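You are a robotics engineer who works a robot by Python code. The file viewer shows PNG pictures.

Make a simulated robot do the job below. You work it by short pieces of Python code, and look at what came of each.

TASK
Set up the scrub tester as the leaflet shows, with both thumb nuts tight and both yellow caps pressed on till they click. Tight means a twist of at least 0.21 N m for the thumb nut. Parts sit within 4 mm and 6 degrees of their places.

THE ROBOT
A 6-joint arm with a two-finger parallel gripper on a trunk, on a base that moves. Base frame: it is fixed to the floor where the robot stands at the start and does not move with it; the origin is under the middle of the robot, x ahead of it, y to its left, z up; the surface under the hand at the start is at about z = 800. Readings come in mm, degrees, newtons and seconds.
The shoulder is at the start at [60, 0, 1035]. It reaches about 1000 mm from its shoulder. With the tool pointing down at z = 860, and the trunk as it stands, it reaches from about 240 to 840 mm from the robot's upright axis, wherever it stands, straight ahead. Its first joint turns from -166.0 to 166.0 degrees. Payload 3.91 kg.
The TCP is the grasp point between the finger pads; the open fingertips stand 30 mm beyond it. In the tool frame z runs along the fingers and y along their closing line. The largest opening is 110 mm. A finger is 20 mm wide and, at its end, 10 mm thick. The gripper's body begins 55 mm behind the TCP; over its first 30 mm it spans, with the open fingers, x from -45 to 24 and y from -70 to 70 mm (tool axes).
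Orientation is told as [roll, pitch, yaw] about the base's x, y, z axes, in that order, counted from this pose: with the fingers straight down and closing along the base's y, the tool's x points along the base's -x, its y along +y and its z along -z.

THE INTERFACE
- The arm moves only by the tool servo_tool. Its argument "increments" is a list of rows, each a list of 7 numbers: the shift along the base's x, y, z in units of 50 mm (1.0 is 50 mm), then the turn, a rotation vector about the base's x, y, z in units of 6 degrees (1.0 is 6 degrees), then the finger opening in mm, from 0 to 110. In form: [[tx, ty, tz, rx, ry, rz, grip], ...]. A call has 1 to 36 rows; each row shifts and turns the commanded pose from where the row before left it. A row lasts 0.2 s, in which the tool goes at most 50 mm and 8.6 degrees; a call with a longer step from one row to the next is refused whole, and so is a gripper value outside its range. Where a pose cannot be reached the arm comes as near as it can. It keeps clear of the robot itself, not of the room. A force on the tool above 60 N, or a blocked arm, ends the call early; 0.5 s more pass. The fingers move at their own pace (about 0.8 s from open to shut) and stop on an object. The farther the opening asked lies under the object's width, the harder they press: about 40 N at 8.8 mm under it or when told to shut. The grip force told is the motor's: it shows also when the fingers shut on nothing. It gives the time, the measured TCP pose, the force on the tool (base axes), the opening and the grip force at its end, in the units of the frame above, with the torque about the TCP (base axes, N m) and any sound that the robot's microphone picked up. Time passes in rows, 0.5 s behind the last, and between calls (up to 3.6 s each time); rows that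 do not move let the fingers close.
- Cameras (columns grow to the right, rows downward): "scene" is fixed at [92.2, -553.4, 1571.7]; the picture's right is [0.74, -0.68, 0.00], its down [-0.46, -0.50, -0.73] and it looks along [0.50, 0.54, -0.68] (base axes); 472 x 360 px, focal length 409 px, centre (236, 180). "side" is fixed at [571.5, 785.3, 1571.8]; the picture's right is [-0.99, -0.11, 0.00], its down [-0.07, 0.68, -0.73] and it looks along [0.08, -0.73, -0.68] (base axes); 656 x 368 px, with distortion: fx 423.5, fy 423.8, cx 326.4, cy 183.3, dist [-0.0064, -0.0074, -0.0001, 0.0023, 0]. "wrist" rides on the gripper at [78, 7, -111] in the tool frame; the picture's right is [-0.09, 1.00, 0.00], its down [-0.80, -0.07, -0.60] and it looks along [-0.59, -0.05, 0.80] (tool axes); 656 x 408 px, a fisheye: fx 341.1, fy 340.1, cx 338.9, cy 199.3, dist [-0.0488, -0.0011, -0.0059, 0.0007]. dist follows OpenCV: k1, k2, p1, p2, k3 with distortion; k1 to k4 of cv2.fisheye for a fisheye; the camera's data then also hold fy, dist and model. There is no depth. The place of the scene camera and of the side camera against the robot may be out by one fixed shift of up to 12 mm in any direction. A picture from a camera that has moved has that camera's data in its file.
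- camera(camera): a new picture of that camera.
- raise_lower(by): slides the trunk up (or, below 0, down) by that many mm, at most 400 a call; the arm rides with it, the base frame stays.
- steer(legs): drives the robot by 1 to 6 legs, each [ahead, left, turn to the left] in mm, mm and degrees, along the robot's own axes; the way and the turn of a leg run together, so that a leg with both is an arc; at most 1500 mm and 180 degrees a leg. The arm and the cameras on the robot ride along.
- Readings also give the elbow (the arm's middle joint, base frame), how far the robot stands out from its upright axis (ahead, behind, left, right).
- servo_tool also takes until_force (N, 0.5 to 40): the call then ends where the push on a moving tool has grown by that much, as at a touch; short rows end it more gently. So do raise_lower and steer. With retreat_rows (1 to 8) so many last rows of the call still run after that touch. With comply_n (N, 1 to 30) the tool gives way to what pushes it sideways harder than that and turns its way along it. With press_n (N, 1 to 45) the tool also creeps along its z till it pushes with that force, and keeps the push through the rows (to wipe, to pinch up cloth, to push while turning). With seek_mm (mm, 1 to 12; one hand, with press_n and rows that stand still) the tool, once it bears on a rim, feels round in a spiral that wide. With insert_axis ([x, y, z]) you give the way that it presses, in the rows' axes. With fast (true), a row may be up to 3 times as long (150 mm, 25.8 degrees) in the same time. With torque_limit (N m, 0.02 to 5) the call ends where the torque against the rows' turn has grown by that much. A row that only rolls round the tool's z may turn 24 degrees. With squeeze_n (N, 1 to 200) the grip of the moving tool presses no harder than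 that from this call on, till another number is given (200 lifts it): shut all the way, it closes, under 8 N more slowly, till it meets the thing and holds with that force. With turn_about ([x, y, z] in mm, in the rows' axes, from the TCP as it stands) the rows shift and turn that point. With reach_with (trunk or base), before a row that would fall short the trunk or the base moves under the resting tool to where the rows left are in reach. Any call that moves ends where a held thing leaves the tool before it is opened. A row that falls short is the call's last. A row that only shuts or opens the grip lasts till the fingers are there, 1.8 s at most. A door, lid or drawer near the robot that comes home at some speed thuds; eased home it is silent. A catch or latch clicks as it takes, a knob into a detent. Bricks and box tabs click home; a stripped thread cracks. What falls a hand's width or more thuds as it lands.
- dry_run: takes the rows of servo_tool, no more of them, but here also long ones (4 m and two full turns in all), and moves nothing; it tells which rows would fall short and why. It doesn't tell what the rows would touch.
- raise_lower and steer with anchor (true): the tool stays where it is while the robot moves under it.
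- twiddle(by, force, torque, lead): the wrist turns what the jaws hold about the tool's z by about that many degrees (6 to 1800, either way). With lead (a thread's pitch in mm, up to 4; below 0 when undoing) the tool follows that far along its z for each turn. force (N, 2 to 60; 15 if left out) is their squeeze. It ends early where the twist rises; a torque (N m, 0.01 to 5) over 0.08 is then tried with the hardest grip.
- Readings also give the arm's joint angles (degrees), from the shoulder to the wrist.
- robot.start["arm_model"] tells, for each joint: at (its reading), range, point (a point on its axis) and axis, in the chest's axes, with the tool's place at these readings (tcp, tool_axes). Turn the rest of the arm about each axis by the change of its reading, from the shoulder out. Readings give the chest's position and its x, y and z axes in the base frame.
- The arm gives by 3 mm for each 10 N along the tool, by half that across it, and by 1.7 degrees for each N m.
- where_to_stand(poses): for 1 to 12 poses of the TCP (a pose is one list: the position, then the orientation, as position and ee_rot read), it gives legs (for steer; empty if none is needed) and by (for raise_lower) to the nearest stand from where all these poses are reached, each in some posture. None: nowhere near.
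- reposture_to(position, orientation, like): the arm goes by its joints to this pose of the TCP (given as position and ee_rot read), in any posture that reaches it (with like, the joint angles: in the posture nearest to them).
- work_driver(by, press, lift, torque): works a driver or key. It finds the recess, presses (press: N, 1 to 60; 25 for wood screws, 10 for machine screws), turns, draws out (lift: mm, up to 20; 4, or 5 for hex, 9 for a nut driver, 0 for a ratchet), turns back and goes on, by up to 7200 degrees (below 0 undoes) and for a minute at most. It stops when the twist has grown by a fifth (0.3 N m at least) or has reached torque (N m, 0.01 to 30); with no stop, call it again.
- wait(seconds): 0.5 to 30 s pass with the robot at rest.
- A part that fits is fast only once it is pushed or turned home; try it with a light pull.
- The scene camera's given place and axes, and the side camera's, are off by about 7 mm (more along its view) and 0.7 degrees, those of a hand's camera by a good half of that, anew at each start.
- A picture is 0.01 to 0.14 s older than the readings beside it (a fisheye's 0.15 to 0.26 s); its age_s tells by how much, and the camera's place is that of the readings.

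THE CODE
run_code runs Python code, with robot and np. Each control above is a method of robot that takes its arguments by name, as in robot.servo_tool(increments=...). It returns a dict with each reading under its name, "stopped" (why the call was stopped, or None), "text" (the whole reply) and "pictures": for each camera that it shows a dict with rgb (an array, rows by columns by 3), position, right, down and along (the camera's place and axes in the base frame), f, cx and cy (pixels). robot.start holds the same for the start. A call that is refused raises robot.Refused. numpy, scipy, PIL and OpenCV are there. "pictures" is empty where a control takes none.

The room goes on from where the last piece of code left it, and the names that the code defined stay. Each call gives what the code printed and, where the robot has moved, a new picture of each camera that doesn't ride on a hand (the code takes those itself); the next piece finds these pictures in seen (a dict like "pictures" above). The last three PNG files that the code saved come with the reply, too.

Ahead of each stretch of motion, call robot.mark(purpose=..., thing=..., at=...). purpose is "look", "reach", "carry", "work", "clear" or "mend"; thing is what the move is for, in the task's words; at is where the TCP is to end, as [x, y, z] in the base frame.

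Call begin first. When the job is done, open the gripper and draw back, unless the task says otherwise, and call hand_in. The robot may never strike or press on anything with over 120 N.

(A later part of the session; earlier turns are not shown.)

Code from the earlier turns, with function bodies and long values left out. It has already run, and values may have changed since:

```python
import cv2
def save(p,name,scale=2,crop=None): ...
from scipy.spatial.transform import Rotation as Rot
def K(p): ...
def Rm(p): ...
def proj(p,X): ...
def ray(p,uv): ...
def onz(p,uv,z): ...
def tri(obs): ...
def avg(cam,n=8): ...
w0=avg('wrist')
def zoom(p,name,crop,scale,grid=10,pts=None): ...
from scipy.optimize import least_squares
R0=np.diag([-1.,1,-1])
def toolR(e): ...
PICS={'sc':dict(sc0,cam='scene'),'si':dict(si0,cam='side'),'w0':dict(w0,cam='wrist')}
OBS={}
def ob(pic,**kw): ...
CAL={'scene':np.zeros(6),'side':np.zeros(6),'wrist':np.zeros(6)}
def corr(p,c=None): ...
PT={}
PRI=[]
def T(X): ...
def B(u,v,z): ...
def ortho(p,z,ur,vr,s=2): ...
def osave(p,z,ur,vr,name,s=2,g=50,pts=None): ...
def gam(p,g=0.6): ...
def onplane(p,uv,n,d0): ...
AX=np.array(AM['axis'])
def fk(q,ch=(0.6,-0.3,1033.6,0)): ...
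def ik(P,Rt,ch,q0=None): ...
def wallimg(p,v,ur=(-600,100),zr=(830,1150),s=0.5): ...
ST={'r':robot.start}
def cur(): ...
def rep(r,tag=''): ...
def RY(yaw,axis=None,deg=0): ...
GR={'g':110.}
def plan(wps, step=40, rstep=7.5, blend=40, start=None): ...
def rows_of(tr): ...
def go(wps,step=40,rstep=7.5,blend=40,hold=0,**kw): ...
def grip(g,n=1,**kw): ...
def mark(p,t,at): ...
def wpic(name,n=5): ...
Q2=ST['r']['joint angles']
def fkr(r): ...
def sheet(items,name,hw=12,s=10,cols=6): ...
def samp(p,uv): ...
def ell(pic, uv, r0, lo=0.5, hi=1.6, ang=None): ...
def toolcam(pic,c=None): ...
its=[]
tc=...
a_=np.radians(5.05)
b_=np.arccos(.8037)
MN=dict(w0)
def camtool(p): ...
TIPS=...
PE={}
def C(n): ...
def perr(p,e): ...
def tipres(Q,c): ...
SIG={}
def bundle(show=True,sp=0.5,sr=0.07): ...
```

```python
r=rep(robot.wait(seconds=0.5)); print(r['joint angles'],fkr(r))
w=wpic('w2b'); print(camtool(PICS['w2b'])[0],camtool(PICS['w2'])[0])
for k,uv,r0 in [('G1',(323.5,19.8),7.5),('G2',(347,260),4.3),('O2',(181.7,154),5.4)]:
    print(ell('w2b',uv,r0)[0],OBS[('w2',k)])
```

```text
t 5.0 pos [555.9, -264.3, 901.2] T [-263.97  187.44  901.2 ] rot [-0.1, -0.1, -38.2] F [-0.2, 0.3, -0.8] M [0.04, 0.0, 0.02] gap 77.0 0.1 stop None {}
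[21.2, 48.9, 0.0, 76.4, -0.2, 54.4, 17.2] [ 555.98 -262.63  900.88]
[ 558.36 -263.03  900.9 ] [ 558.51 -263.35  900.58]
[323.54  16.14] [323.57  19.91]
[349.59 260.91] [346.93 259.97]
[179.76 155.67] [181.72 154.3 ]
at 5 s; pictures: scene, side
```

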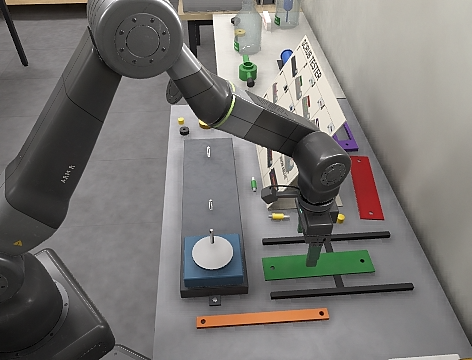

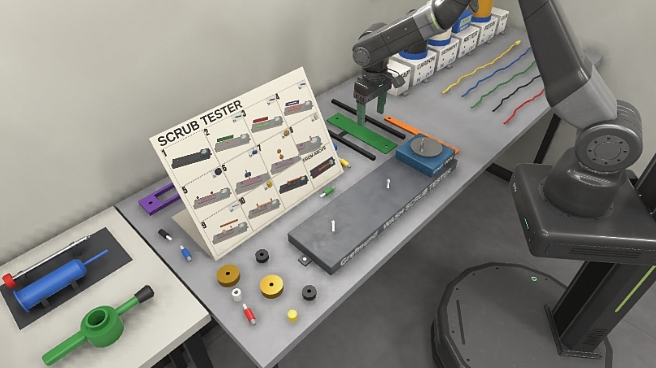

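```python
for k,uv,r0 in [('G1',(323.5,16.1),7.5),('G2',(349.6,260.9),4.3),('O2',(179.8,155.7),5.4)]: OBS[('w2b',k)]=ell('w2b',uv,r0)[0]
LOOSE={'w1':12,'w2':8}
import inspect
def bundle(show=True,sp=0.5,sr=0.07):
    names=sorted({k for _,k in OBS if sum(1 for (_,k2) in OBS if k2==k)>=2}); idx={n:i for i,n in enumerate(names)}
    by={p:[k for (p2,k) in OBS if p2==p and k in idx] for p in PICS}; by={p:k for p,k in by.items() if k}
    ws=[p for p in by if PICS[p]['cam']=='wrist']; o=18+6*len(ws)
    x0=list(CAL['scene'])+list(CAL['side'])+list(CAL['wrist'])
    for p in ws: x0+=list(PE.get(p,np.zeros(6)))
    for n in names: x0+=list(PT[n] if n in PT else tri([(C(p),uv) for (p,k),uv in OBS.items() if k==n])[0])
    UV={p:np.array([OBS[(p,k)] for k in ks]) for p,ks in by.items()}; SG={p:np.array([SIG.get((p,k),SIG.get(k,0.4)) for k in ks])[:,None] for p,ks in by.items()}
    LW=np.array([LOOSE.get(p,1) for p in ws])[:,None]
    def res(x,det=False):
        c={'scene':x[:6],'side':x[6:12],'wrist':x[12:18]}; P=x[o:].reshape(-1,3); r=[];D={}; E=x[18:o].reshape(-1,6)
        for p,ks in by.items():
            q=PICS[p] if p not in ws else perr(PICS[p],E[ws.index(p)])
            e=proj(corr(q,c[q['cam']]),P[[idx[k] for k in ks]])-UV[p]; r.append((e/SG[p]).ravel())
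            if det:
                for k,ee in zip(ks,e): D[(p,k)]=ee
        r+=[x[:6]/[8,8,10,.6,.6,.6],x[6:12]/[8,8,10,.6,.6,.6],x[12:18]/[3,3,4,.35,.35,.35],(E/[sp,sp,sp,sr,sr,sr]/LW).ravel()]
        Q={n:P[i] for n,i in idx.items()}
        for f in PRI: r.append(np.atleast_1d(f(Q,c)))
        return D if det else np.concatenate(r)
    s=least_squares(res,x0,loss='soft_l1',f_scale=1.5,max_nfev=40,x_scale='jac')
    x=s.x; CAL.update({'scene':x[:6],'side':x[6:12],'wrist':x[12:18]}); D=res(x,True)
    for i,p in enumerate(ws): PE[p]=x[18+6*i:24+6*i]
    for n,i in idx.items():
        PT[n]=x[o:].reshape(-1,3)[i]
        if show is True or (show and n in show): print(n,T(PT[n]),' '.join(f"{p}:{np.round(e,1)}" for (p,k),e in D.items() if k==n))
    print(CAL,s.cost); print({p:PE[p] for p in ws[-6:]})
def track(a,b,uv,guess=None,h=7,s=8):
    A=np.asarray(PICS[a]['rgb'],np.float32);Bb=np.asarray(PICS[b]['rgb'],np.float32); g=np.array(uv if guess is None else guess,float)
    t=cv2.resize(cv2.getRectSubPix(A,(2*h+1,2*h+1),tuple(map(float,uv))),None,fx=5,fy=5,interpolation=cv2.INTER_CUBIC)
    im=cv2.resize(cv2.getRectSubPix(Bb,(2*(h+s)+1,2*(h+s)+1),tuple(map(float,g))),None,fx=5,fy=5,interpolation=cv2.INTER_CUBIC)
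    m=cv2.matchTemplate(im,t,cv2.TM_CCOEFF_NORMED); _,mx,_,l=cv2.minMaxLoc(m); return g+np.array(l)/5-s,mx
OBS[('w2b','SP')],m=track('w2','w2b',OBS[('w2','SP')]); print(m)
SIG[('w2b','G2')]=0.8
# extra landmarks: tap box holes
its=[]
for pic,k,uv,r0 in [('w0','tap',(71,76.5),1.8),('w1','tap',(90,183.3),2.5),('w2','tap',(70.5,249.3),2.8),('w2b','tap',track('w2','w2b',(70.5,249.3))[0],2.8)]:
    c,ax=ell(pic,uv,r0); OBS[(pic,k)]=c; its.append((pic,k,c))
ob('w0',LC=(337.5,117.1)); ob('w1',LC=(475.5,96)); ob('w2',LC=(563.5,47)); OBS[('w2b','LC')]=track('w2','w2b',(563.5,47))[0]; SIG['LC']=1
for pic in ['w0','w1','w2','w2b']: its.append((pic,'LC',OBS[(pic,'LC')]))
its+=[('w2b',k,OBS[('w2b',k)]) for k in ('G1','G2','O2','SP')]
sheet(its,'a.png',cols=4)
bundle(); print(tipres(None,CAL)*1.5); print(corr(MN)['position'])
```

```text
0.979935348033905
CP [-235.55   -6.02  908.63] sc:[-0.  0.] si:[-0. -0.]
CPb [-237.34   -7.14  868.53] sc:[-0.1  0. ] si:[-0.1 -0.1]
G1 [-262.05  122.94  801.63] sc:[ 0.1 -0. ] si:[0.1 0.2] w0:[0.2 0.3] w1:[-0.1  0.2] w2:[-0.1 -0.1] w2b:[ 0.  -0.1]
G2 [-261.11  323.    805.01] sc:[ 0.1 -0.1] si:[ 0.1 -0. ] w0:[ 0.  -0.1] w1:[-0.1  0.2] w2:[ 0.  -0.2] w2b:[0.1 0.2]
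Gc1 [-233.86  102.66  798.87] sc:[-0.4 -0. ] si:[-0.   0.2] w0:[-0.2  0. ] w1:[0.  0.1]
Gc2 [-291.48  103.24  799.54] sc:[0.1 0. ] si:[-0.  0.] w0:[-0.3  0. ] w1:[ 0.2 -0.1]
Gc3 [-231.86  343.55  803.14] sc:[-0.1  0. ] si:[-0.3 -0.1] w1:[-0.1 -0. ]
Gc4 [-289.92  342.69  805.18] sc:[0.2 0. ] si:[ 0.2 -0.3] w0:[-0.2  0.1] w1:[ 0.3 -0.2]
LC [-89.   133.83 803.24] w0:[-0.2  0.2] w1:[0.4 0.5] w2:[-0.1 -0.1] w2b:[-0.1 -0.3]
N1 [245.05 -78.13 813.23] sc:[ 0.1 -0.2] si:[0. 0.] w0:[-0.  -0.1]
N2 [254.05  64.91 813.34] sc:[-0.1 -0.1] si:[0.1 0.1] w0:[-0.2  0.1]
O2 [-378.53  204.79  804.79] sc:[ 0.1 -0.1] si:[0.1 0.1] w0:[-0.2 -0. ] w1:[-0.2  0.2] w2:[ 0.1 -0. ] w2b:[ 0.  -0.1]
R1 [-119.31  388.58  800.17] sc:[-0.2  0.2] w0:[-0.   0.2]
SA [-101.25   -6.16  855.63] sc:[-0.1  0.3] si:[-0.2 -0.3] w0:[ 0.1 -0. ]
SAb [-102.49   -6.9   826.75] sc:[ 0. -0.] si:[0. 0.]
SB [ 98.01  -6.36 856.66] sc:[-0.   0.4] si:[ 0.1 -0. ] w0:[0.1 0.1] w1:[0.  0.1]
SBb [ 98.95  -6.77 824.44] sc:[0.1 0.1] si:[-0. -0.] w1:[ 0.1 -0.1]
SP [-129.49  244.24  868.4 ] sc:[ 0.  -0.3] w0:[ 0.6 -0.2] w1:[-0.  -0.5] w2:[0.  0.2] w2b:[-0.2  0.2]
SPC [353.13  25.45 815.26] sc:[-0.   0.1] si:[0.1 0.1] w0:[-0.   0.2]
TC [ 411.21 -127.01  793.58] sc:[0.2 0. ] w0:[ 0.1 -0.1]
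W1 [288.66  -9.15 811.36] sc:[-0.   0.1] si:[-0.1 -0.1] w0:[ 0. -0.]
W2 [336.34  79.12 811.08] sc:[ 0.1 -0. ] si:[-0. -0.] w0:[ 0.1 -0.1]
capA [-136.03  305.95  811.66] sc:[-0.   0.1] w0:[ 0.1 -0.1] w1:[0.  0.1]
capB [302.86 -90.31 809.95] sc:[-0.1 -0.3] si:[-0.1  0. ] w0:[-0.2 -0.1]
tap [-539.69  273.28  838.13] w0:[ 0.  -0.1] w1:[-0.  -0.1] w2:[-0.1  0.1] w2b:[ 0.1 -0. ]
{'scene': array([-0.18,  8.25, 13.82,  0.53, -0.12,  0.07]), 'side': array([-1.51,  1.27,  2.99, -0.13,  0.16,  0.05]), 'wrist': array([ 2.13, -4.89, -1.16, -0.34, -0.16, -0.11])} 18.2030164054208
{'w0': array([ 0.12,  0.06,  0.11, -0.02, -0.02,  0.02]), 'w1': array([ 2.74, -1.51, -1.81,  0.05,  0.3 ,  0.13]), 'w2': array([-1.05,  1.  ,  7.04,  0.41,  0.36,  0.55]), 'w2b': array([-0.13, -0.06, -0.12,  0.02,  0.  , -0.02])}
[-0.55 -0.83  0.42 -0.36  0.67  0.41  0.22  1.17  0.65 -0.98 -0.91 -0.15]
[  82.41    9.43 -108.82]
at 5 s; pictures: a.png
```

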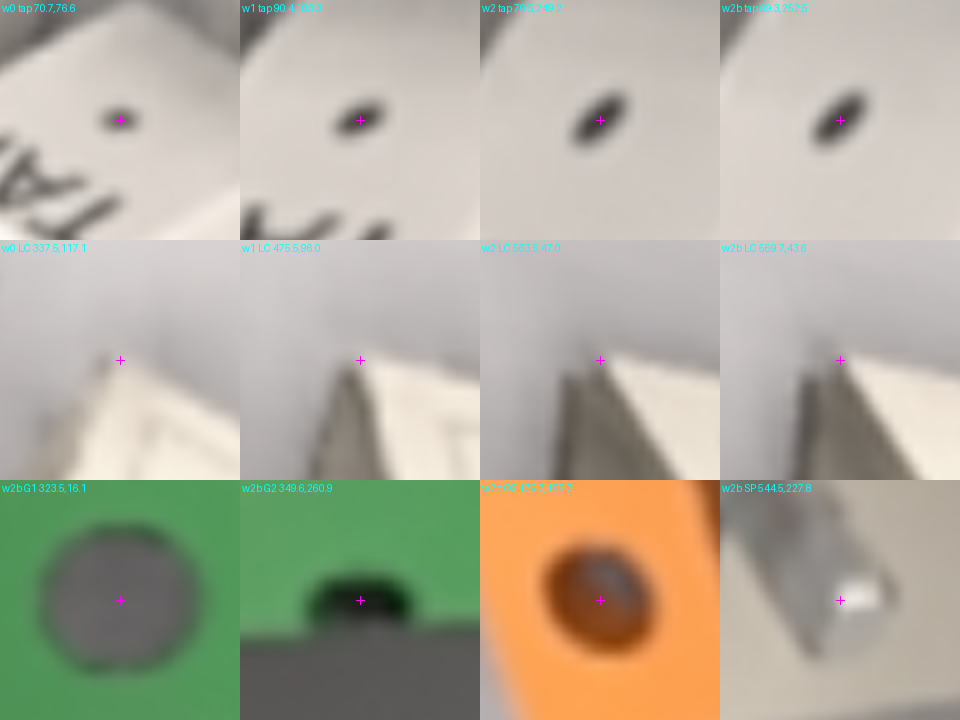

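```python
del OBS[('w2b','G2')]
LOG=[]
def cur():
    p=robot.camera(camera='wrist')['pictures']['wrist']; return camtool(p)
def eul(R): return Rot.from_matrix(R@R0.T).as_euler('xyz',degrees=True)
def rep(r,tag=''):
    ST['r']=r; p,R=cur(); LOG.append((r['time_s'],np.array(r['position']),p))
    known=('time_s','position','ee_rot','contact_force','ft_torque','finger_gap','finger_force','joint angles','elbow','joints allow','trunk travel','robot x','stands out','chest ')
    ex=[l for l in r['text'].split('\n') if not l.startswith(known)]
    print(tag,'t',r['time_s'],'Tread',T(r['position']),'Tcam',T(p),'rot',r['ee_rot'],eul(R),'F',r['contact_force'],'M',r['ft_torque'],'gap',r['finger_gap'],r['finger_force'],ex)
    return r
def line(d,n,g=None,rot=(0,0,0)):
    g=GR['g'] if g is None else g
    return [[float(x) for x in (*(np.array(d)/n/50),*(np.array(rot)/n/6),g)]]*n
def sv(rows,tag='',**kw):
    r=robot.servo_tool(increments=rows,**kw); GR['g']=rows[-1][6]; return rep(r,tag)
d=PT['G2']-PT['G1']; yg=np.degrees(np.arctan2(d[1],d[0])); gp=PT['G1']+d/np.linalg.norm(d)*65; gp[2]=836; print(yg,T(gp))
r=go([(gp,RY(yg),74)],step=30,hold=2)
w=wpic('w3'); save(w,'a.png',2)
c,ax=ell('w3',proj(w,PT['G1'])[0],10.5,.7,1.3); print(c,ax,proj(w,PT['G1'])); OBS[('w3','G1')]=c
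c,ax=ell('w3',proj(w,PT['O2'])[0],6.5,.5,1.6); print(c,ax,proj(w,PT['O2'])); OBS[('w3','O2')]=c
sheet([('w3',k,proj(w,PT[k])[0]) for k in ('G1','O2','SP','LC','tap','capA')],'b.png',hw=16,s=8)
```

```text
-38.13291214134193 [-261.75  187.93  836.  ]
 t 6.2 Tread [-262.62  188.02  833.7 ] Tcam [-262.79  187.8   834.41] rot [-0.2, 0.2, -38.2] [ -0.1    0.08 -38.38] F [0.0, -1.4, -0.4] M [0.01, -0.05, 0.04] gap 74.0 0.4 ['mean force: [0.03, -0.19, -0.58]']
[321.63  32.48] [21.19 24.3 ] [[320.43  30.55]]
[141.24 211.34] [ 9.85 15.3 ] [[143.52 211.38]]
at 6 s; pictures: scene, side, a.png, b.png
```

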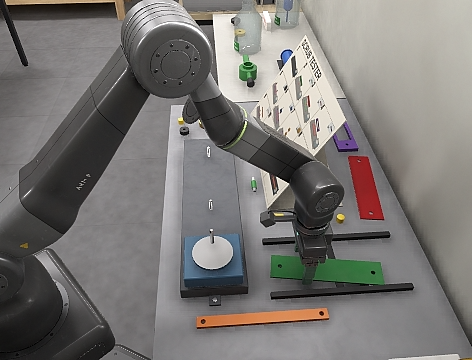

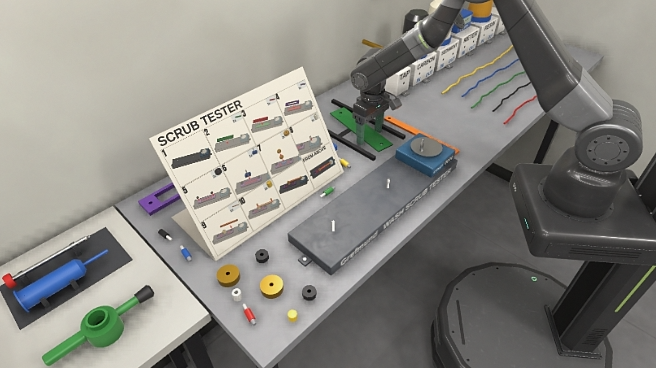

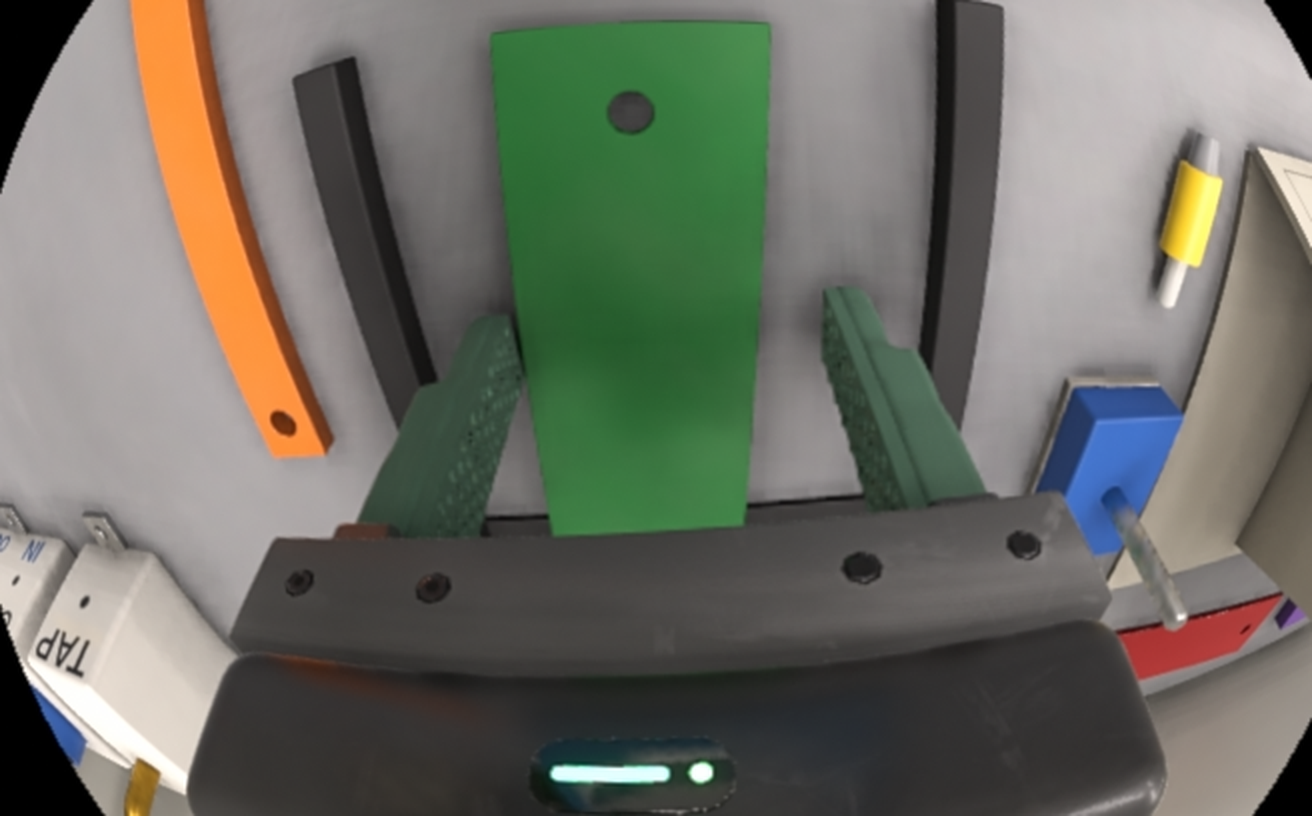

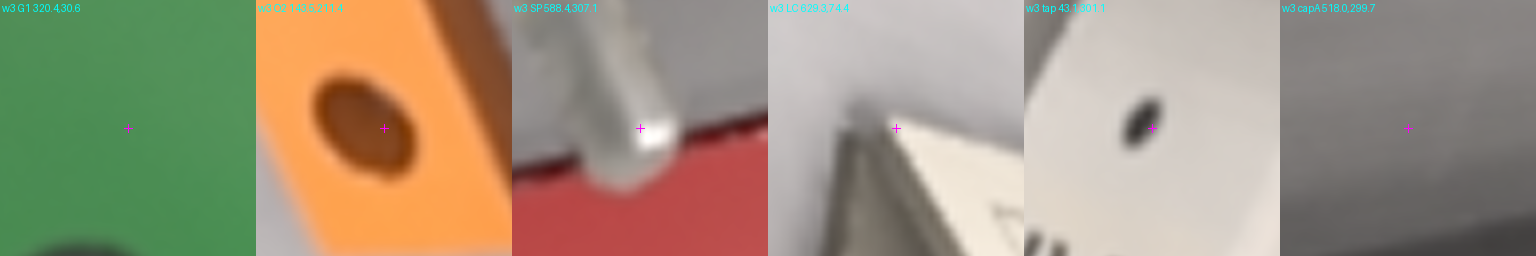

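```python
del OBS[('w3','G1')]
c0=ell('w3',(315,55.7),11,.7,1.3)[0]
r=rep(robot.wait(seconds=0.5)); print(r['text'])
w=wpic('w3b'); c,ax=ell('w3b',c0,11,.7,1.3); print(c0,c,ax)
PICS['sc3']=dict(avg('scene'),cam='scene'); PICS['si3']=dict(avg('side'),cam='side')
osave(w,802,(-360,-160),(80,330),'a.png',4,20)
osave(C('sc3'),803,(-420,-80),(60,460),'b.png',3,20)
zoom(PICS['si3'],'c.png',(310,85,480,205),8)
```

```text
t 6.7 Tread [-262.56  188.1   833.8 ] Tcam [-262.76  187.85  834.64] rot [-0.2, 0.2, -38.2] [ -0.09   0.05 -38.38] F [0.1, -0.5, -0.2] M [0.0, 0.03, 0.02] gap 74.0 0.2 ['mean force: [-0.14, -0.72, -0.26]']
time_s: 6.7
position: [557.3, -263.6, 833.8]
ee_rot: [-0.2, 0.2, -38.2]
contact_force: [0.1, -0.5, -0.2]
mean force: [-0.14, -0.72, -0.26]
ft_torque: [0.0, 0.03, 0.02]
finger_gap: 74.0
finger_force: 0.2
joint angles: [21.2, 55.5, 0.0, 77.1, -0.1, 47.5, 17.2]
elbow: [364.4, -118.1, 1318.2]
trunk travel left (down, up): [-450.0, 90.0]
robot x, y, heading: [2.9, 0.4, 0.3]
stands out: [638.0, 280.0, 280.0, 322.0]
chest position: [1.1, -0.2, 1034.5]
chest axes: [[1.0, 0.0, -0.0015], [0.0, 1.0, 0.0009], [0.0015, -0.0009, 1.0]]
[314.85  56.  ] [310.9   55.57] [21.06 23.97]
at 7 s; pictures: scene, side, a.png, b.png, c.png
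```

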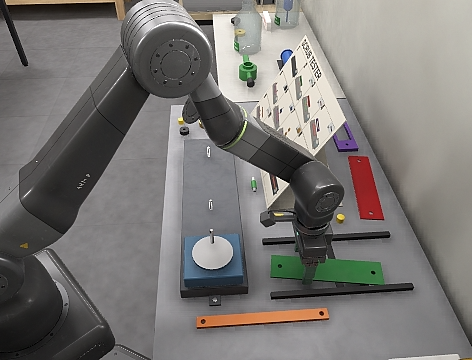

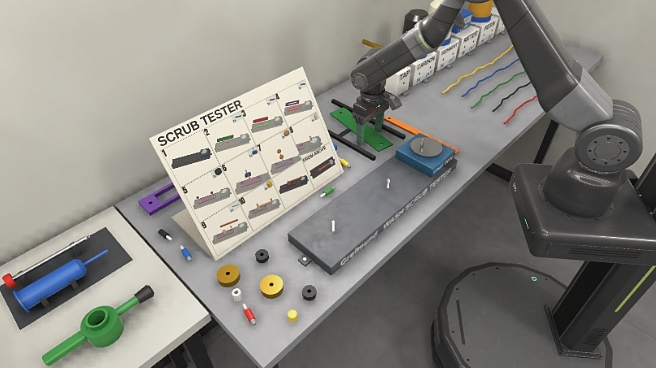

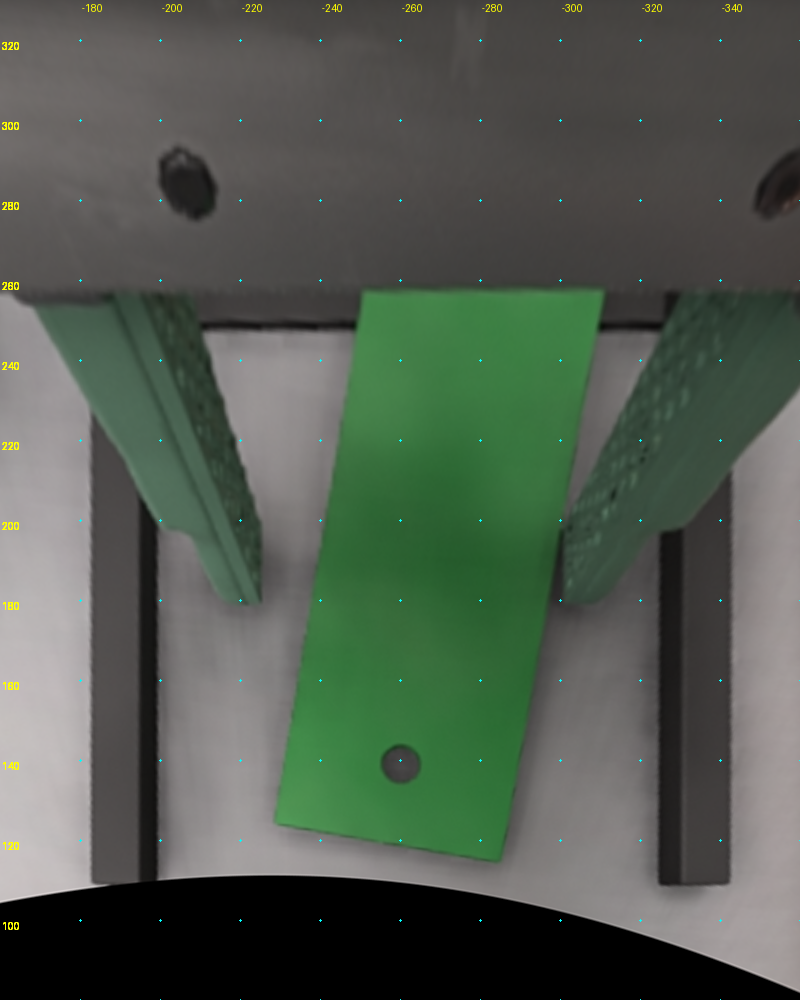

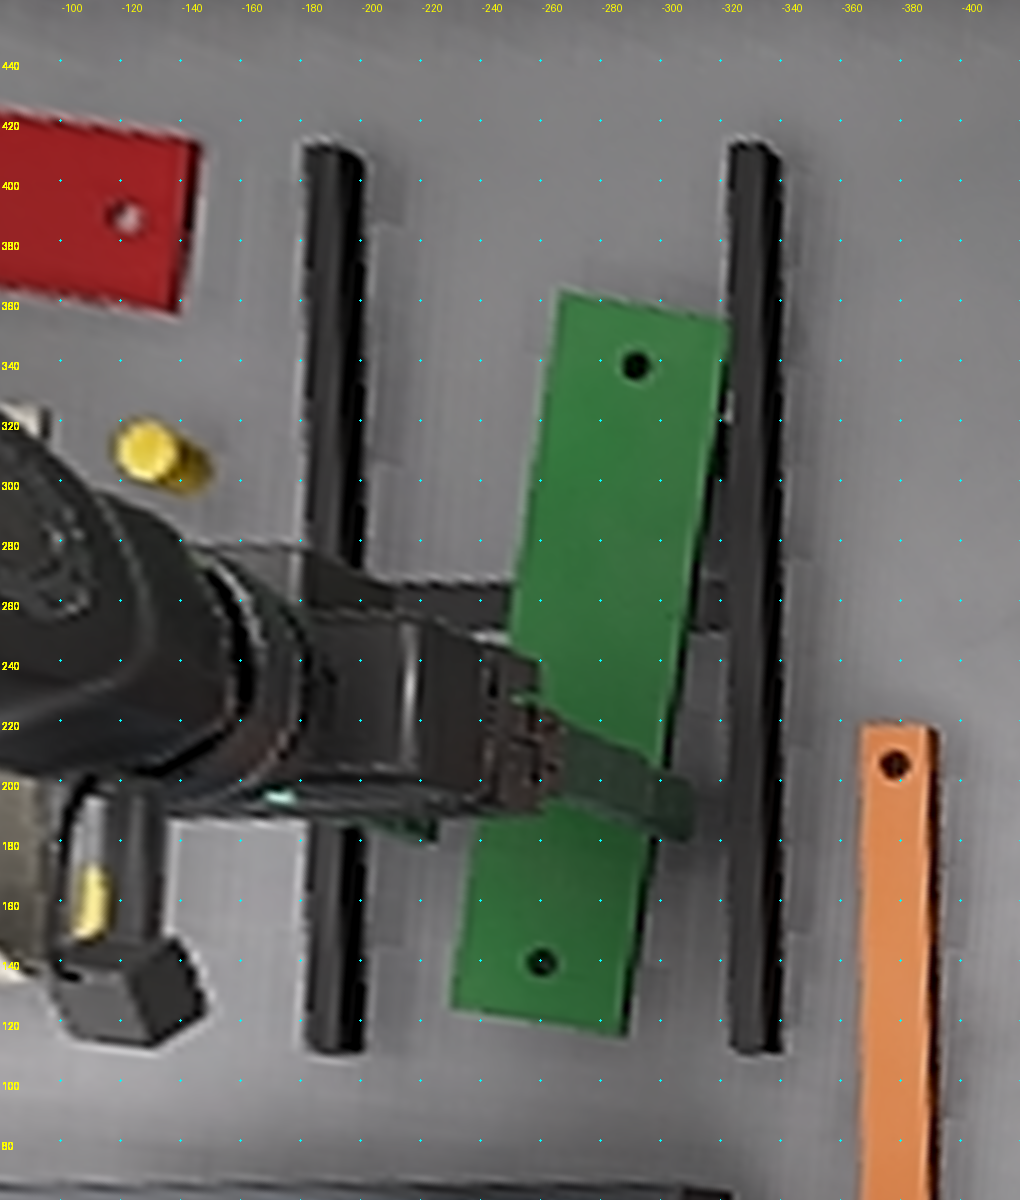

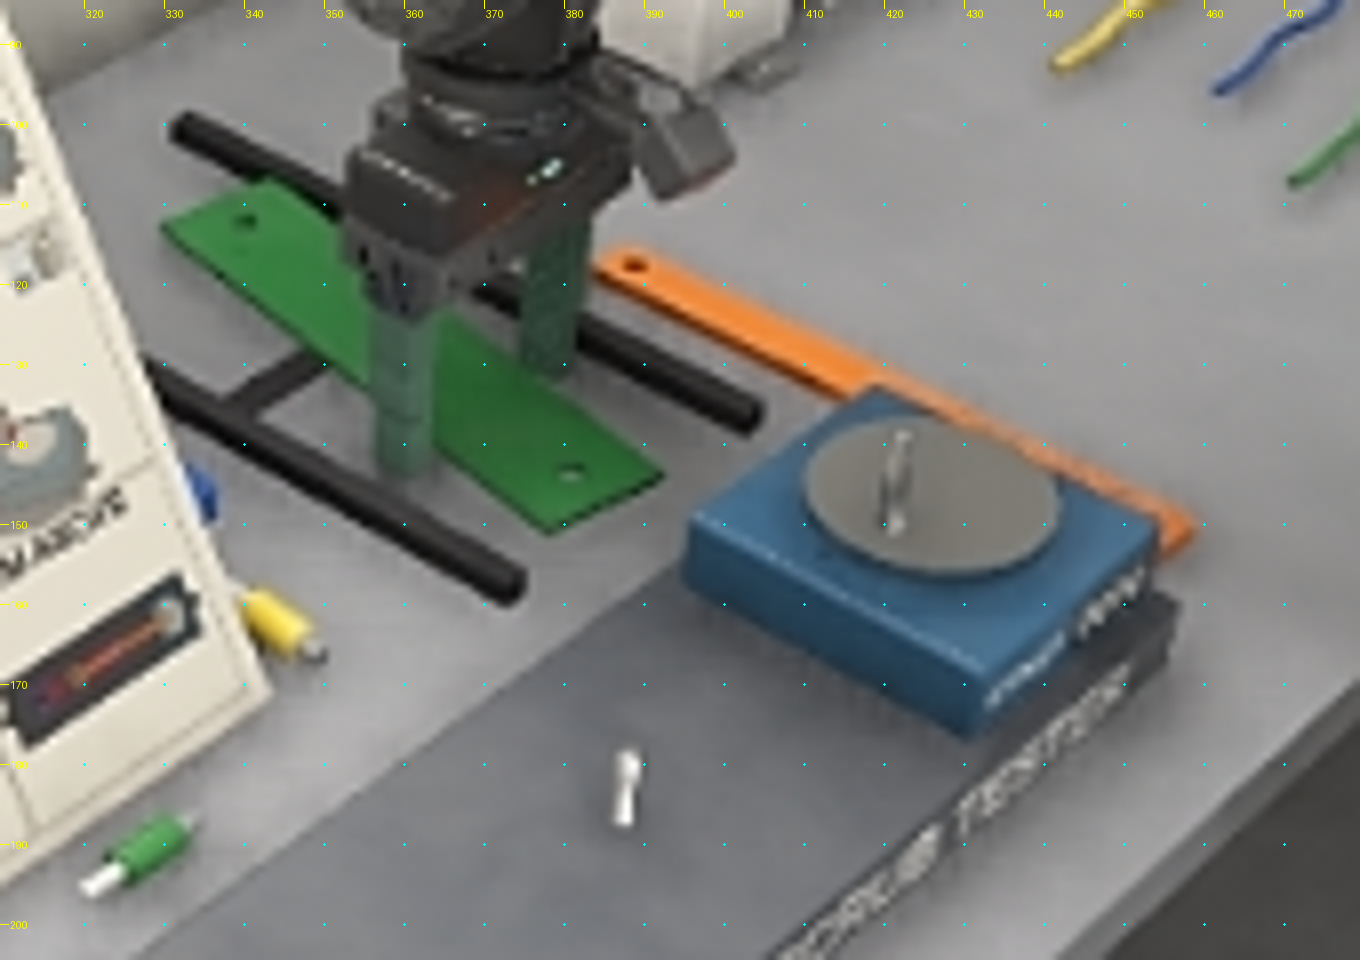

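```python
r=rep(robot.wait(seconds=0.5))
w=wpic('w3c'); c2,ax=ell('w3c',c,11,.7,1.3); print(c,c2,ax)
def edgefit(p,A,Bp,half=5,n=25,step=.1):
    # strongest edge near the 3D segment A-B, searched level and across it
    A=np.array(A,float);Bp=np.array(Bp,float); d=Bp-A; nn=np.array([-d[1],d[0],0]); nn/=np.linalg.norm(nn)
    t=np.linspace(0,1,n); s=np.arange(-half,half,step); X=A+t[:,None,None]*d+s[None,:,None]*nn
    a=samp(p,proj(p,X.reshape(-1,3)).reshape(n,len(s),2)); g=np.linalg.norm(np.gradient(a,axis=1),axis=2)
    o=s[g.argmax(1)]; k=np.ones(n,bool)
    for i in range(3):
        co=np.polyfit(t[k],o[k],1); e=o-np.polyval(co,t); k=np.abs(e)<=max(2*e[k].std(),.1)
    return A+co[1]*nn,Bp+(co[0]+co[1])*nn,e[k].std()
def ang(a,b): d=np.array(b)-a; return np.degrees(np.arctan2(d[1],d[0]))
def circ(p,X,r0,lo=.7,hi=1.3,ang=None,fixr=False):
    # level circle about X: strongest radial edge
    c=np.array(X,float)
    for it in range(4):
        th=np.radians(np.arange(0,360,6) if ang is None else ang); rr=np.arange(r0*lo,r0*hi,.04); d=np.c_[np.cos(th),np.sin(th),0*th]
        Y=c+d[:,None]*rr[None,:,None]; a=samp(p,proj(p,Y.reshape(-1,3)).reshape(len(th),len(rr),2)); g=np.linalg.norm(np.gradient(a,axis=1),axis=2)
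        e=(c+d*rr[g.argmax(1)][:,None])[:,:2]
        s=least_squares(lambda x:np.r_[np.linalg.norm(e-x[:2],axis=1)-(r0 if fixr else x[2]),(x[2]-r0)*1e-3],[c[0],c[1],r0],loss='cauchy',f_scale=.2); c[:2]=s.x[:2]
    return c,s.x[2]*2,np.median(np.abs(s.fun))
for k in ('O2',): OBS[('w3c',k)]=proj(w,circ(w,onz(w,(141.2,211.3),PT['O2'][2]),4.6)[0])[0]
del OBS[('w3','O2')]
OBS[('w3c','tap')]=ell('w3c',(41.8,300.4),2.6)[0]; OBS[('w3c','LC')]=np.array([628,73.2]); OBS[('w3c','SP')]=np.array([587.6,309.5]); SIG['SP']=1
bundle(['G1','O2','tap','LC','SP']); w=C('w3c')
h=circ(w,onz(w,c2,801.5),4.7); print(T(h[0]),h[1:])
e1=edgefit(w,B(-229.5,130,801.3),B(-249,250,803.5)); e2=edgefit(w,B(-286,122,801.3),B(-308,245,803.5))
for e in (e1,e2): print(T(e[0]),T(e[1]),e[2],ang(*e[:2]))
```

```text
t 7.2 Tread [-262.41  188.12  834.  ] Tcam [-262.52  187.81  834.74] rot [-0.2, 0.2, -38.2] [ -0.08   0.05 -38.37] F [-0.8, -0.4, 0.2] M [0.0, 0.02, 0.02] gap 73.9 0.1 ['mean force: [-0.34, -0.2, -0.07]']
[310.9   55.57] [311.48  55.74] [22.2  24.51]
G1 [-262.6   122.53  802.84] sc:[ 0.1 -0.1] si:[0.1 0.2] w0:[0.2 0.3] w1:[-0.1  0.2] w2:[-0.  -0.1] w2b:[-0.1 -0.1]
LC [-89.65 133.73 803.12] w0:[-0.1 -0. ] w1:[0.3 0.2] w2:[-0.1 -0.1] w2b:[-0.2 -0.1] w3c:[0.  0.1]
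O2 [-378.97  204.07  805.92] sc:[ 0.  -0.1] si:[0.1 0.2] w0:[-0.  -0.1] w1:[-0.1  0.1] w2:[ 0. -0.] w2b:[-0.1 -0.1] w3c:[0.1 0. ]
SP [-131.26  242.77  870.28] sc:[-0.3 -0.3] w0:[ 0.3 -0.6] w1:[-0.3 -0.8] w2:[0.1 0.7] w2b:[0.  0.9] w3c:[-0.  -0.7]
tap [-540.71  272.71  838.95] w0:[ 0.  -0.2] w1:[-0.1 -0. ] w2:[0.  0.1] w2b:[ 0.  -0.1] w3c:[0.1 0.1]
{'scene': array([-1.55,  7.22, 14.88,  0.6 , -0.21,  0.04]), 'side': array([-1.88,  1.04,  5.25, -0.18,  0.1 ,  0.  ]), 'wrist': array([ 2.56, -4.9 , -1.23, -0.34, -0.03, -0.08])} 18.327478253102097
{'w0': array([ 0.03,  0.03,  0.07,  0.  , -0.01, -0.01]), 'w1': array([ 2.1 , -1.76, -1.41,  0.09,  0.23,  0.09]), 'w2': array([-2.19,  1.14,  6.99,  0.3 ,  0.2 ,  0.53]), 'w2b': array([-0.6 , -0.17,  0.1 , -0.  ,  0.02, -0.03]), 'w3c': array([ 0.56,  0.14, -0.19, -0.  , -0.01,  0.05])}
[-266.08  134.05  801.5 ] (np.float64(8.287219677788329), np.float64(0.552765525435114))
[-228.21  130.21  801.3 ] [-249.07  249.99  803.5 ] 0.06541056297712687 -48.28621152629699
[-285.62  122.07  801.3 ] [-307.52  245.09  803.5 ] 0.20943351893507978 -48.49815630936988
at 7 s; pictures: scene, side
```

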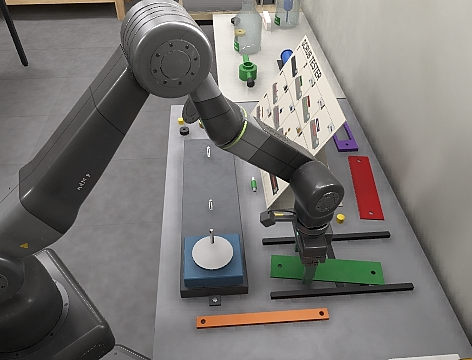

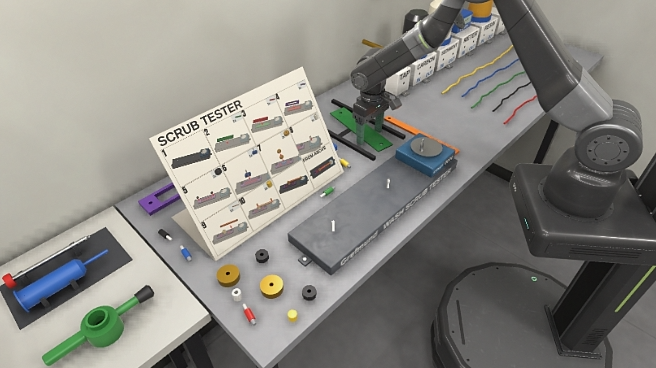

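```python
hb=circ(C('w3b'),B(-260,139,802),4.8); h=circ(corr(PICS['w3c']),B(-260,139,802),4.8); print(T(hb[0]),hb[1:],T(h[0]),h[1:])
assert np.linalg.norm(hb[0]-h[0])<0.6
yg=-48.4; dg=np.array([np.cos(np.radians(yg)),np.sin(np.radians(yg)),0]); gp=h[0]+65*dg; gp[2]=834.5; print(T(gp))
mark('reach','green plate',gp-[0,0,6])
r=go([(gp,RY(yg),70)],step=20,rstep=6)
r=sv(line([0,0,-10],10),until_force=3)
print(r['text'])
```

```text
[-260.07  139.07  802.  ] (np.float64(9.957037147334393), np.float64(0.0590202695014419)) [-259.63  139.06  802.  ] (np.float64(9.925436857291835), np.float64(0.078069918971023))
[-270.91  203.07  834.5 ]
 t 8.3 Tread [-271.73  203.41  833.5 ] Tcam [-271.07  203.16  834.35] rot [0.0, -0.1, -48.4] [  0.03  -0.04 -48.41] F [0.3, 0.1, -0.7] M [0.03, -0.03, 0.01] gap 71.1 0.1 []
 t 10.1 Tread [-272.81  204.14  830.  ] Tcam [-271.71  203.97  830.5 ] rot [0.0, -0.1, -48.4] [ -0.01  -0.08 -48.28] F [-0.2, -0.1, -0.1] M [-0.01, 0.05, -0.02] gap 71.1 0.0 ["stopped in row 7: the force on the tool changed by as much as was asked; the commanded pose now lies on the row's line, as far along as the tool got"]
time_s: 10.1
position: [563.5, -281.6, 830.0]
ee_rot: [0.0, -0.1, -48.4]
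contact_force: [-0.2, -0.1, -0.1]
ft_torque: [-0.01, 0.05, -0.02]
finger_gap: 71.1
finger_force: 0.0
joint angles: [22.6, 56.9, 0.0, 74.3, -0.1, 48.5, 25.8]
elbow: [368.7, -127.5, 1309.6]
joints allow a turn about the tool's z of: [140.0, -190.0]
trunk travel left (down, up): [-450.0, 90.0]
robot x, y, heading: [2.9, 0.4, 0.3]
stands out: [645.0, 280.0, 280.0, 336.0]
chest position: [1.2, -0.2, 1034.5]
chest axes: [[1.0, 0.0, -0.0015], [0.0, 1.0, 0.0009], [0.0015, -0.0009, 1.0]]
stopped in row 7: the force on the tool changed by as much as was asked; the commanded pose now lies on the row's line, as far along as the tool got
at 10 s; pictures: scene, side
```

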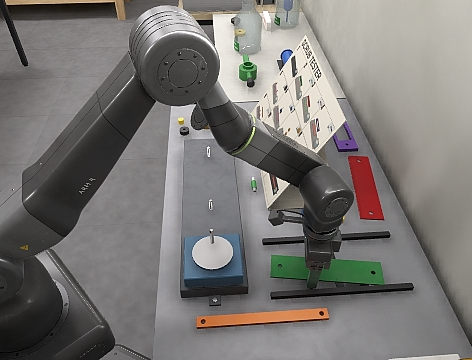

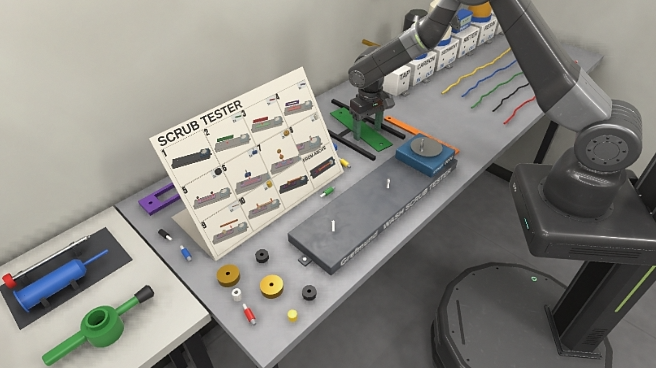

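```python
r=grip(46)
w=wpic('w4')
def TC(): return corr(MN)
def inhand(pic):
    q=dict(TC()); q['rgb']=PICS[pic]['rgb']; return q
def plate_inhand(pic,hx=65,z=26,hw=29,r0=4.9):
    q=inhand(pic); h=circ(q,[hx,0,z],r0,.5,1.5); h=circ(q,h[0],r0,.8,1.2)
    e1=edgefit(q,[hx+12,hw,z],[15,hw,z],3); e2=edgefit(q,[hx+12,-hw,z],[15,-hw,z],3); e3=edgefit(q,[-30,hw,z],[-58,hw,z],3); e4=edgefit(q,[-30,-hw,z],[-58,-hw,z],3)
    print('hole',h)
    for a,b in [(e1[0],e2[0]),(e1[1],e2[1]),(e3[0],e4[0]),(e3[1],e4[1])]: print(' x',a[0],'mid',round((a[1]+b[1])/2,2),'w',round(a[1]-b[1],2))
    return h[0]
plate_inhand('w4')
if r['finger_gap']>52:
    mark('carry','green plate',B(-35,-6,856))
    p,R=cur(); r=go([(p+[0,0,60],)],step=25,hold=2)
    w=wpic('w5'); plate_inhand('w5'); save(w,'a.png',2)
```

```text
grip t 10.9 Tread [-272.9  203.7  830.3] Tcam [-271.76  203.46  830.71] rot [-0.1, -0.1, -48.4] [ -0.03  -0.   -48.28] F [-0.1, 0.0, 0.4] M [-0.01, -0.01, 0.02] gap 57.1 39.9 ['mean force: [-0.08, 0.07, 0.13]']
hole (array([65.55, -0.83, 26.  ]), np.float64(9.715524740045424), np.float64(0.023454149565192317))
 x 77.0 mid -0.92 w 56.56
 x 15.0 mid -0.28 w 57.13
 x -30.0 mid 0.17 w 57.72
 x -58.0 mid 0.52 w 58.06
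 t 12.2 Tread [-271.72  203.91  889.1 ] Tcam [-272.51  204.02  890.89] rot [-0.1, 0.0, -48.4] [ -0.06  -0.06 -48.42] F [0.7, -0.1, -0.6] M [0.01, 0.0, 0.01] gap 57.1 39.9 ['mean force: [0.15, -0.53, -0.29]']
hole (array([65.74, -0.55, 26.  ]), np.float64(8.773781983998974), np.float64(0.052698845927970694))
 x 77.0 mid -0.69 w 56.55
 x 15.0 mid -0.15 w 56.79
 x -30.0 mid 0.83 w 56.9
 x -58.0 mid -0.75 w 60.36
at 12 s; pictures: scene, side, a.png
```

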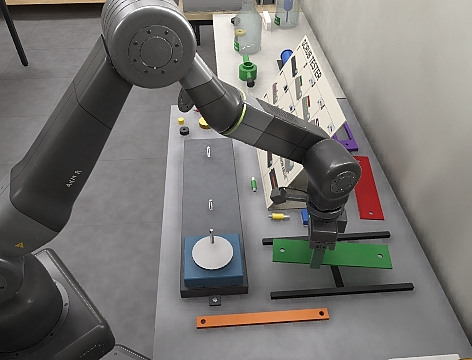

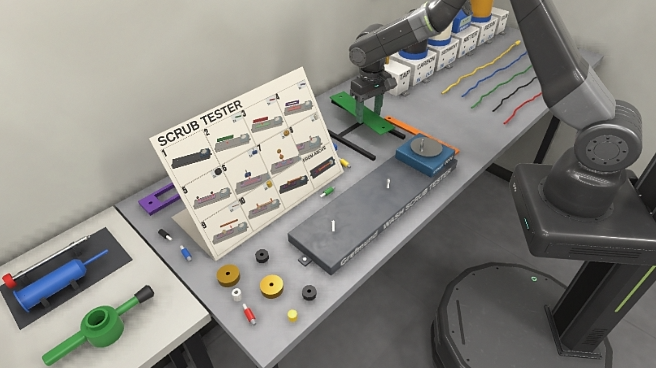

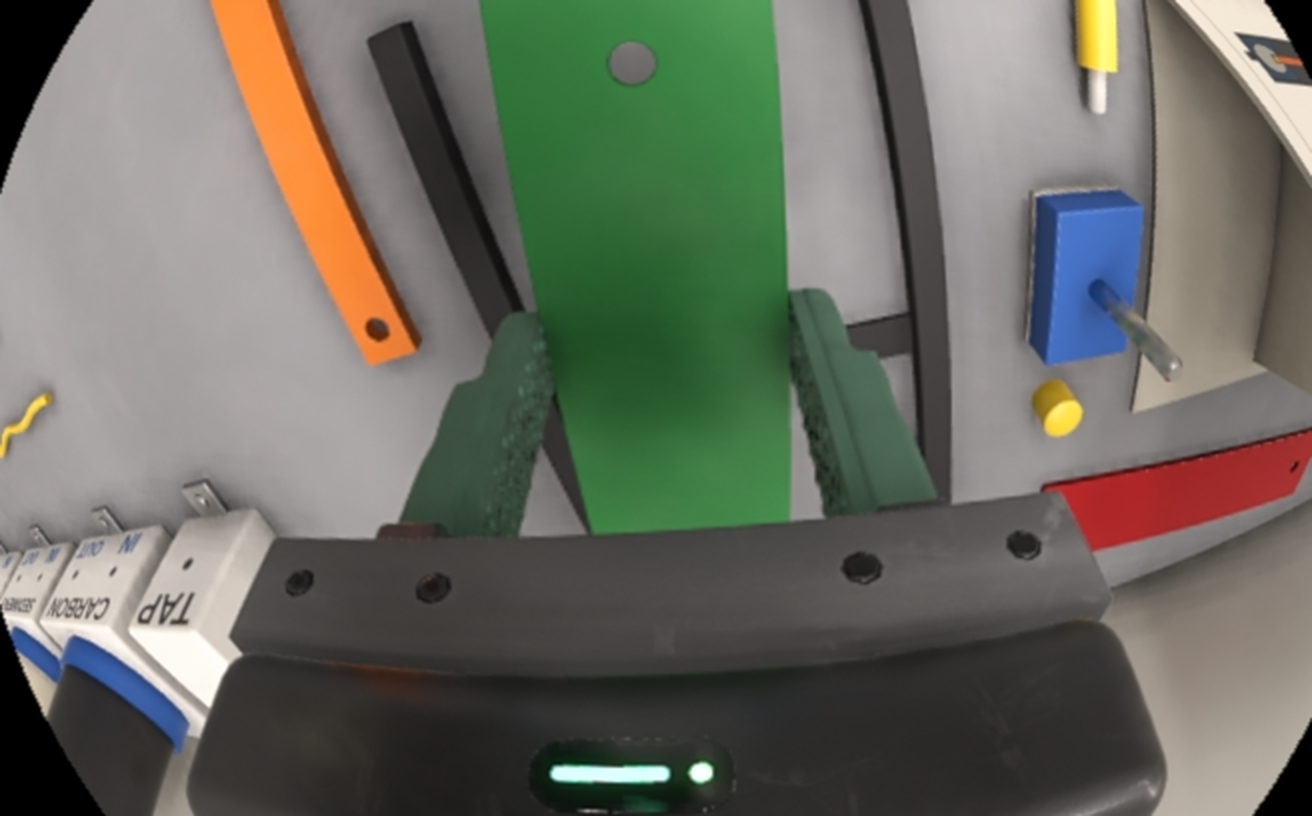

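```python
w=C('w5')
OBS[('w5','O2')]=proj(w,circ(w,PT['O2'],4.6)[0])[0]; OBS[('w5','tap')]=ell('w5',(93.5,281.7),2.8)[0]; OBS[('w5','SP')]=np.array([585.2,184.7])
c=circ(w,PT['capA'],8.5,.75,1.25); print(T(c[0]),c[1:]); OBS[('w5','capA')]=proj(w,c[0])[0]
def chest(r=None):
    r=r or ST['r']; A=np.array(r['chest axes']); return (*r['chest position'],np.degrees(np.arctan2(A[0,1],A[0,0])))
p,R,pts,fr=fk(Q2,(1.2,-.1,1034.6,0)); W=pts[5]; a5=fr[5][0]@AX[5]; a4=fr[4][0]@AX[4]; n4=np.cross(a4,a5)
print(a5,a4,n4)
def near_axis(cam,uv,P0,a):
    d=ray(cam,uv)[0]; t=np.linalg.lstsq(np.c_[a,-d],cam['position']-P0,rcond=None); return t[0][0],np.sqrt(t[1])
print(near_axis(C('si2'),(360.5,55.3),W,a5),near_axis(C('sc2'),(333,173.5),W,a5))
F0=W+a5*((pts[4]-W)@a5); print((pts[4]-W)@a5,(F0-pts[4])@a4)
for cam,uvs in [('si2',[(366,67),(392,55),(425,39),(446,29),(380,31.5),(412,14.5),(352,50)]),('sc2',[(290,155),(244,138.5),(212,126),(300,117),(246,90),(231,82)])]:
    for uv in uvs: print(cam,uv,near_axis(C(cam),uv,F0,a4))
for uv in [(298,185),(338,195),(350,165),(294,152)]: print(uv,near_axis(C('sc2'),uv,p,R[:,2]))
for cam,uv in [('sc2',(261.5,195)),('sc2',(337,212)),('sc2',(331,228)),('sc2',(308,228)),('si2',(404,82))]: print(uv,near_axis(C(cam),uv,p,R[:,2]))
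sc=C('sc'); si=C('si')
for n,a,b in [('leafTL',(916/3-.5,105/3-.5),(374/2.5-.5,347/2.5-.5)),('leafTR',(345.7,119.7),(756/2.5-.5,167/2.5-.5)),('leafBR',(267.3,209),(343.4,171.2))]:
    X,e=tri([(sc,a),(si,b)]); print(n,T(X),e)
best=[]
for v in range(470,510,3):
    hs=[]
    for p_ in (sc,si):
        a=wallimg(p_,v,(-160,80),(1000,1120),0.5); h=cv2.GaussianBlur(a,(0,0),1.5)-cv2.GaussianBlur(a,(0,0),12); hs.append((h-h.mean())/h.std())
    best.append((v,round(float((hs[0]*hs[1]).mean()),2)))
print(best)
for n,p_,uv,z in [('R1',sc,(370.5,212.3),803),('R2',sc,(358.5,160.3),803),('P1',sc,(346.5,143.8),810),('P2',si,(150.1,202.2),810),('prop',sc,(330,182),802),('foot',sc,(342,205.7),801),('edge',sc,(399,202),800)]: print(n,T(onz(p_,uv,z)))
```

```text
[-138.43  306.    812.79] (np.float64(18.250543593671495), np.float64(0.0764107532080498))
[ 0.36  0.93 -0.  ] [ 0.76 -0.3  -0.58] [ 0.54 -0.21  0.82]
(np.float64(103.078906288161), array([2.75])) (np.float64(-36.02471060748369), array([1.4]))
65.12776000000004 244.85163159171057
si2 (366, 67) (np.float64(22.355706880828453), array([35.87]))
si2 (392, 55) (np.float64(-56.09384776049099), array([35.18]))
si2 (425, 39) (np.float64(-145.67635051581289), array([32.83]))
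si2 (446, 29) (np.float64(-197.18099861941633), array([31.8]))
si2 (380, 31.5) (np.float64(-49.954250532777465), array([25.39]))
si2 (412, 14.5) (np.float64(-137.91523549230416), array([26.98]))
si2 (352, 50) (np.float64(41.053657237353114), array([16.05]))
sc2 (290, 155) (np.float64(-14.534238956685549), array([35.54]))
sc2 (244, 138.5) (np.float64(-123.74943683122565), array([36.49]))
sc2 (212, 126) (np.float64(-189.10017406907767), array([35.61]))
sc2 (300, 117) (np.float64(-28.80476637334335), array([32.1]))
sc2 (246, 90) (np.float64(-156.1101678187142), array([34.51]))
sc2 (231, 82) (np.float64(-186.97519409962015), array([35.75]))
(298, 185) (np.float64(-141.0566793070011), array([32.27]))
(338, 195) (np.float64(-135.69317525783916), array([40.15]))
(350, 165) (np.float64(-209.44245818452745), array([47.45]))
(294, 152) (np.float64(-216.74370955361238), array([46.65]))
(261.5, 195) (np.float64(-113.54696631011514), array([96.56]))
(337, 212) (np.float64(-93.16960602264578), array([45.61]))
(331, 228) (np.float64(-45.542998238875704), array([42.03]))
(308, 228) (np.float64(-28.255744411037576), array([0.88]))
(404, 82) (np.float64(-93.92714016154154), array([80.14]))
leafTL [ 330.31  282.95 1060.18] [array([ 0.2, -0.3]), array([0.3, 0.3])]
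leafTR [ -88.88  284.35 1062.04] [array([-0.1,  0.1]), array([-0.1, -0.1])]
leafBR [-91.21 134.55 802.06] [array([-0.,  0.]), array([-0., -0.])]
[(470, 0.65), (473, 0.72), (476, 0.8), (479, 0.87), (482, 0.93), (485, 0.96), (488, 0.95), (491, 0.9), (494, 0.84), (497, 0.73), (500, 0.1), (503, -0.08), (506, -0.16), (509, -0.19)]
R1 [-121.54  387.64  803.  ]
R2 [ 73.71 415.53 803.  ]
P1 [140.89 398.21 810.  ]
P2 [344.88 396.3  810.  ]
prop [ -6.62 314.23 802.  ]
foot [-92.75 323.96 801.  ]
edge [-89.78 472.68 800.  ]
at 12 s; pictures: none, as the robot has not moved
```

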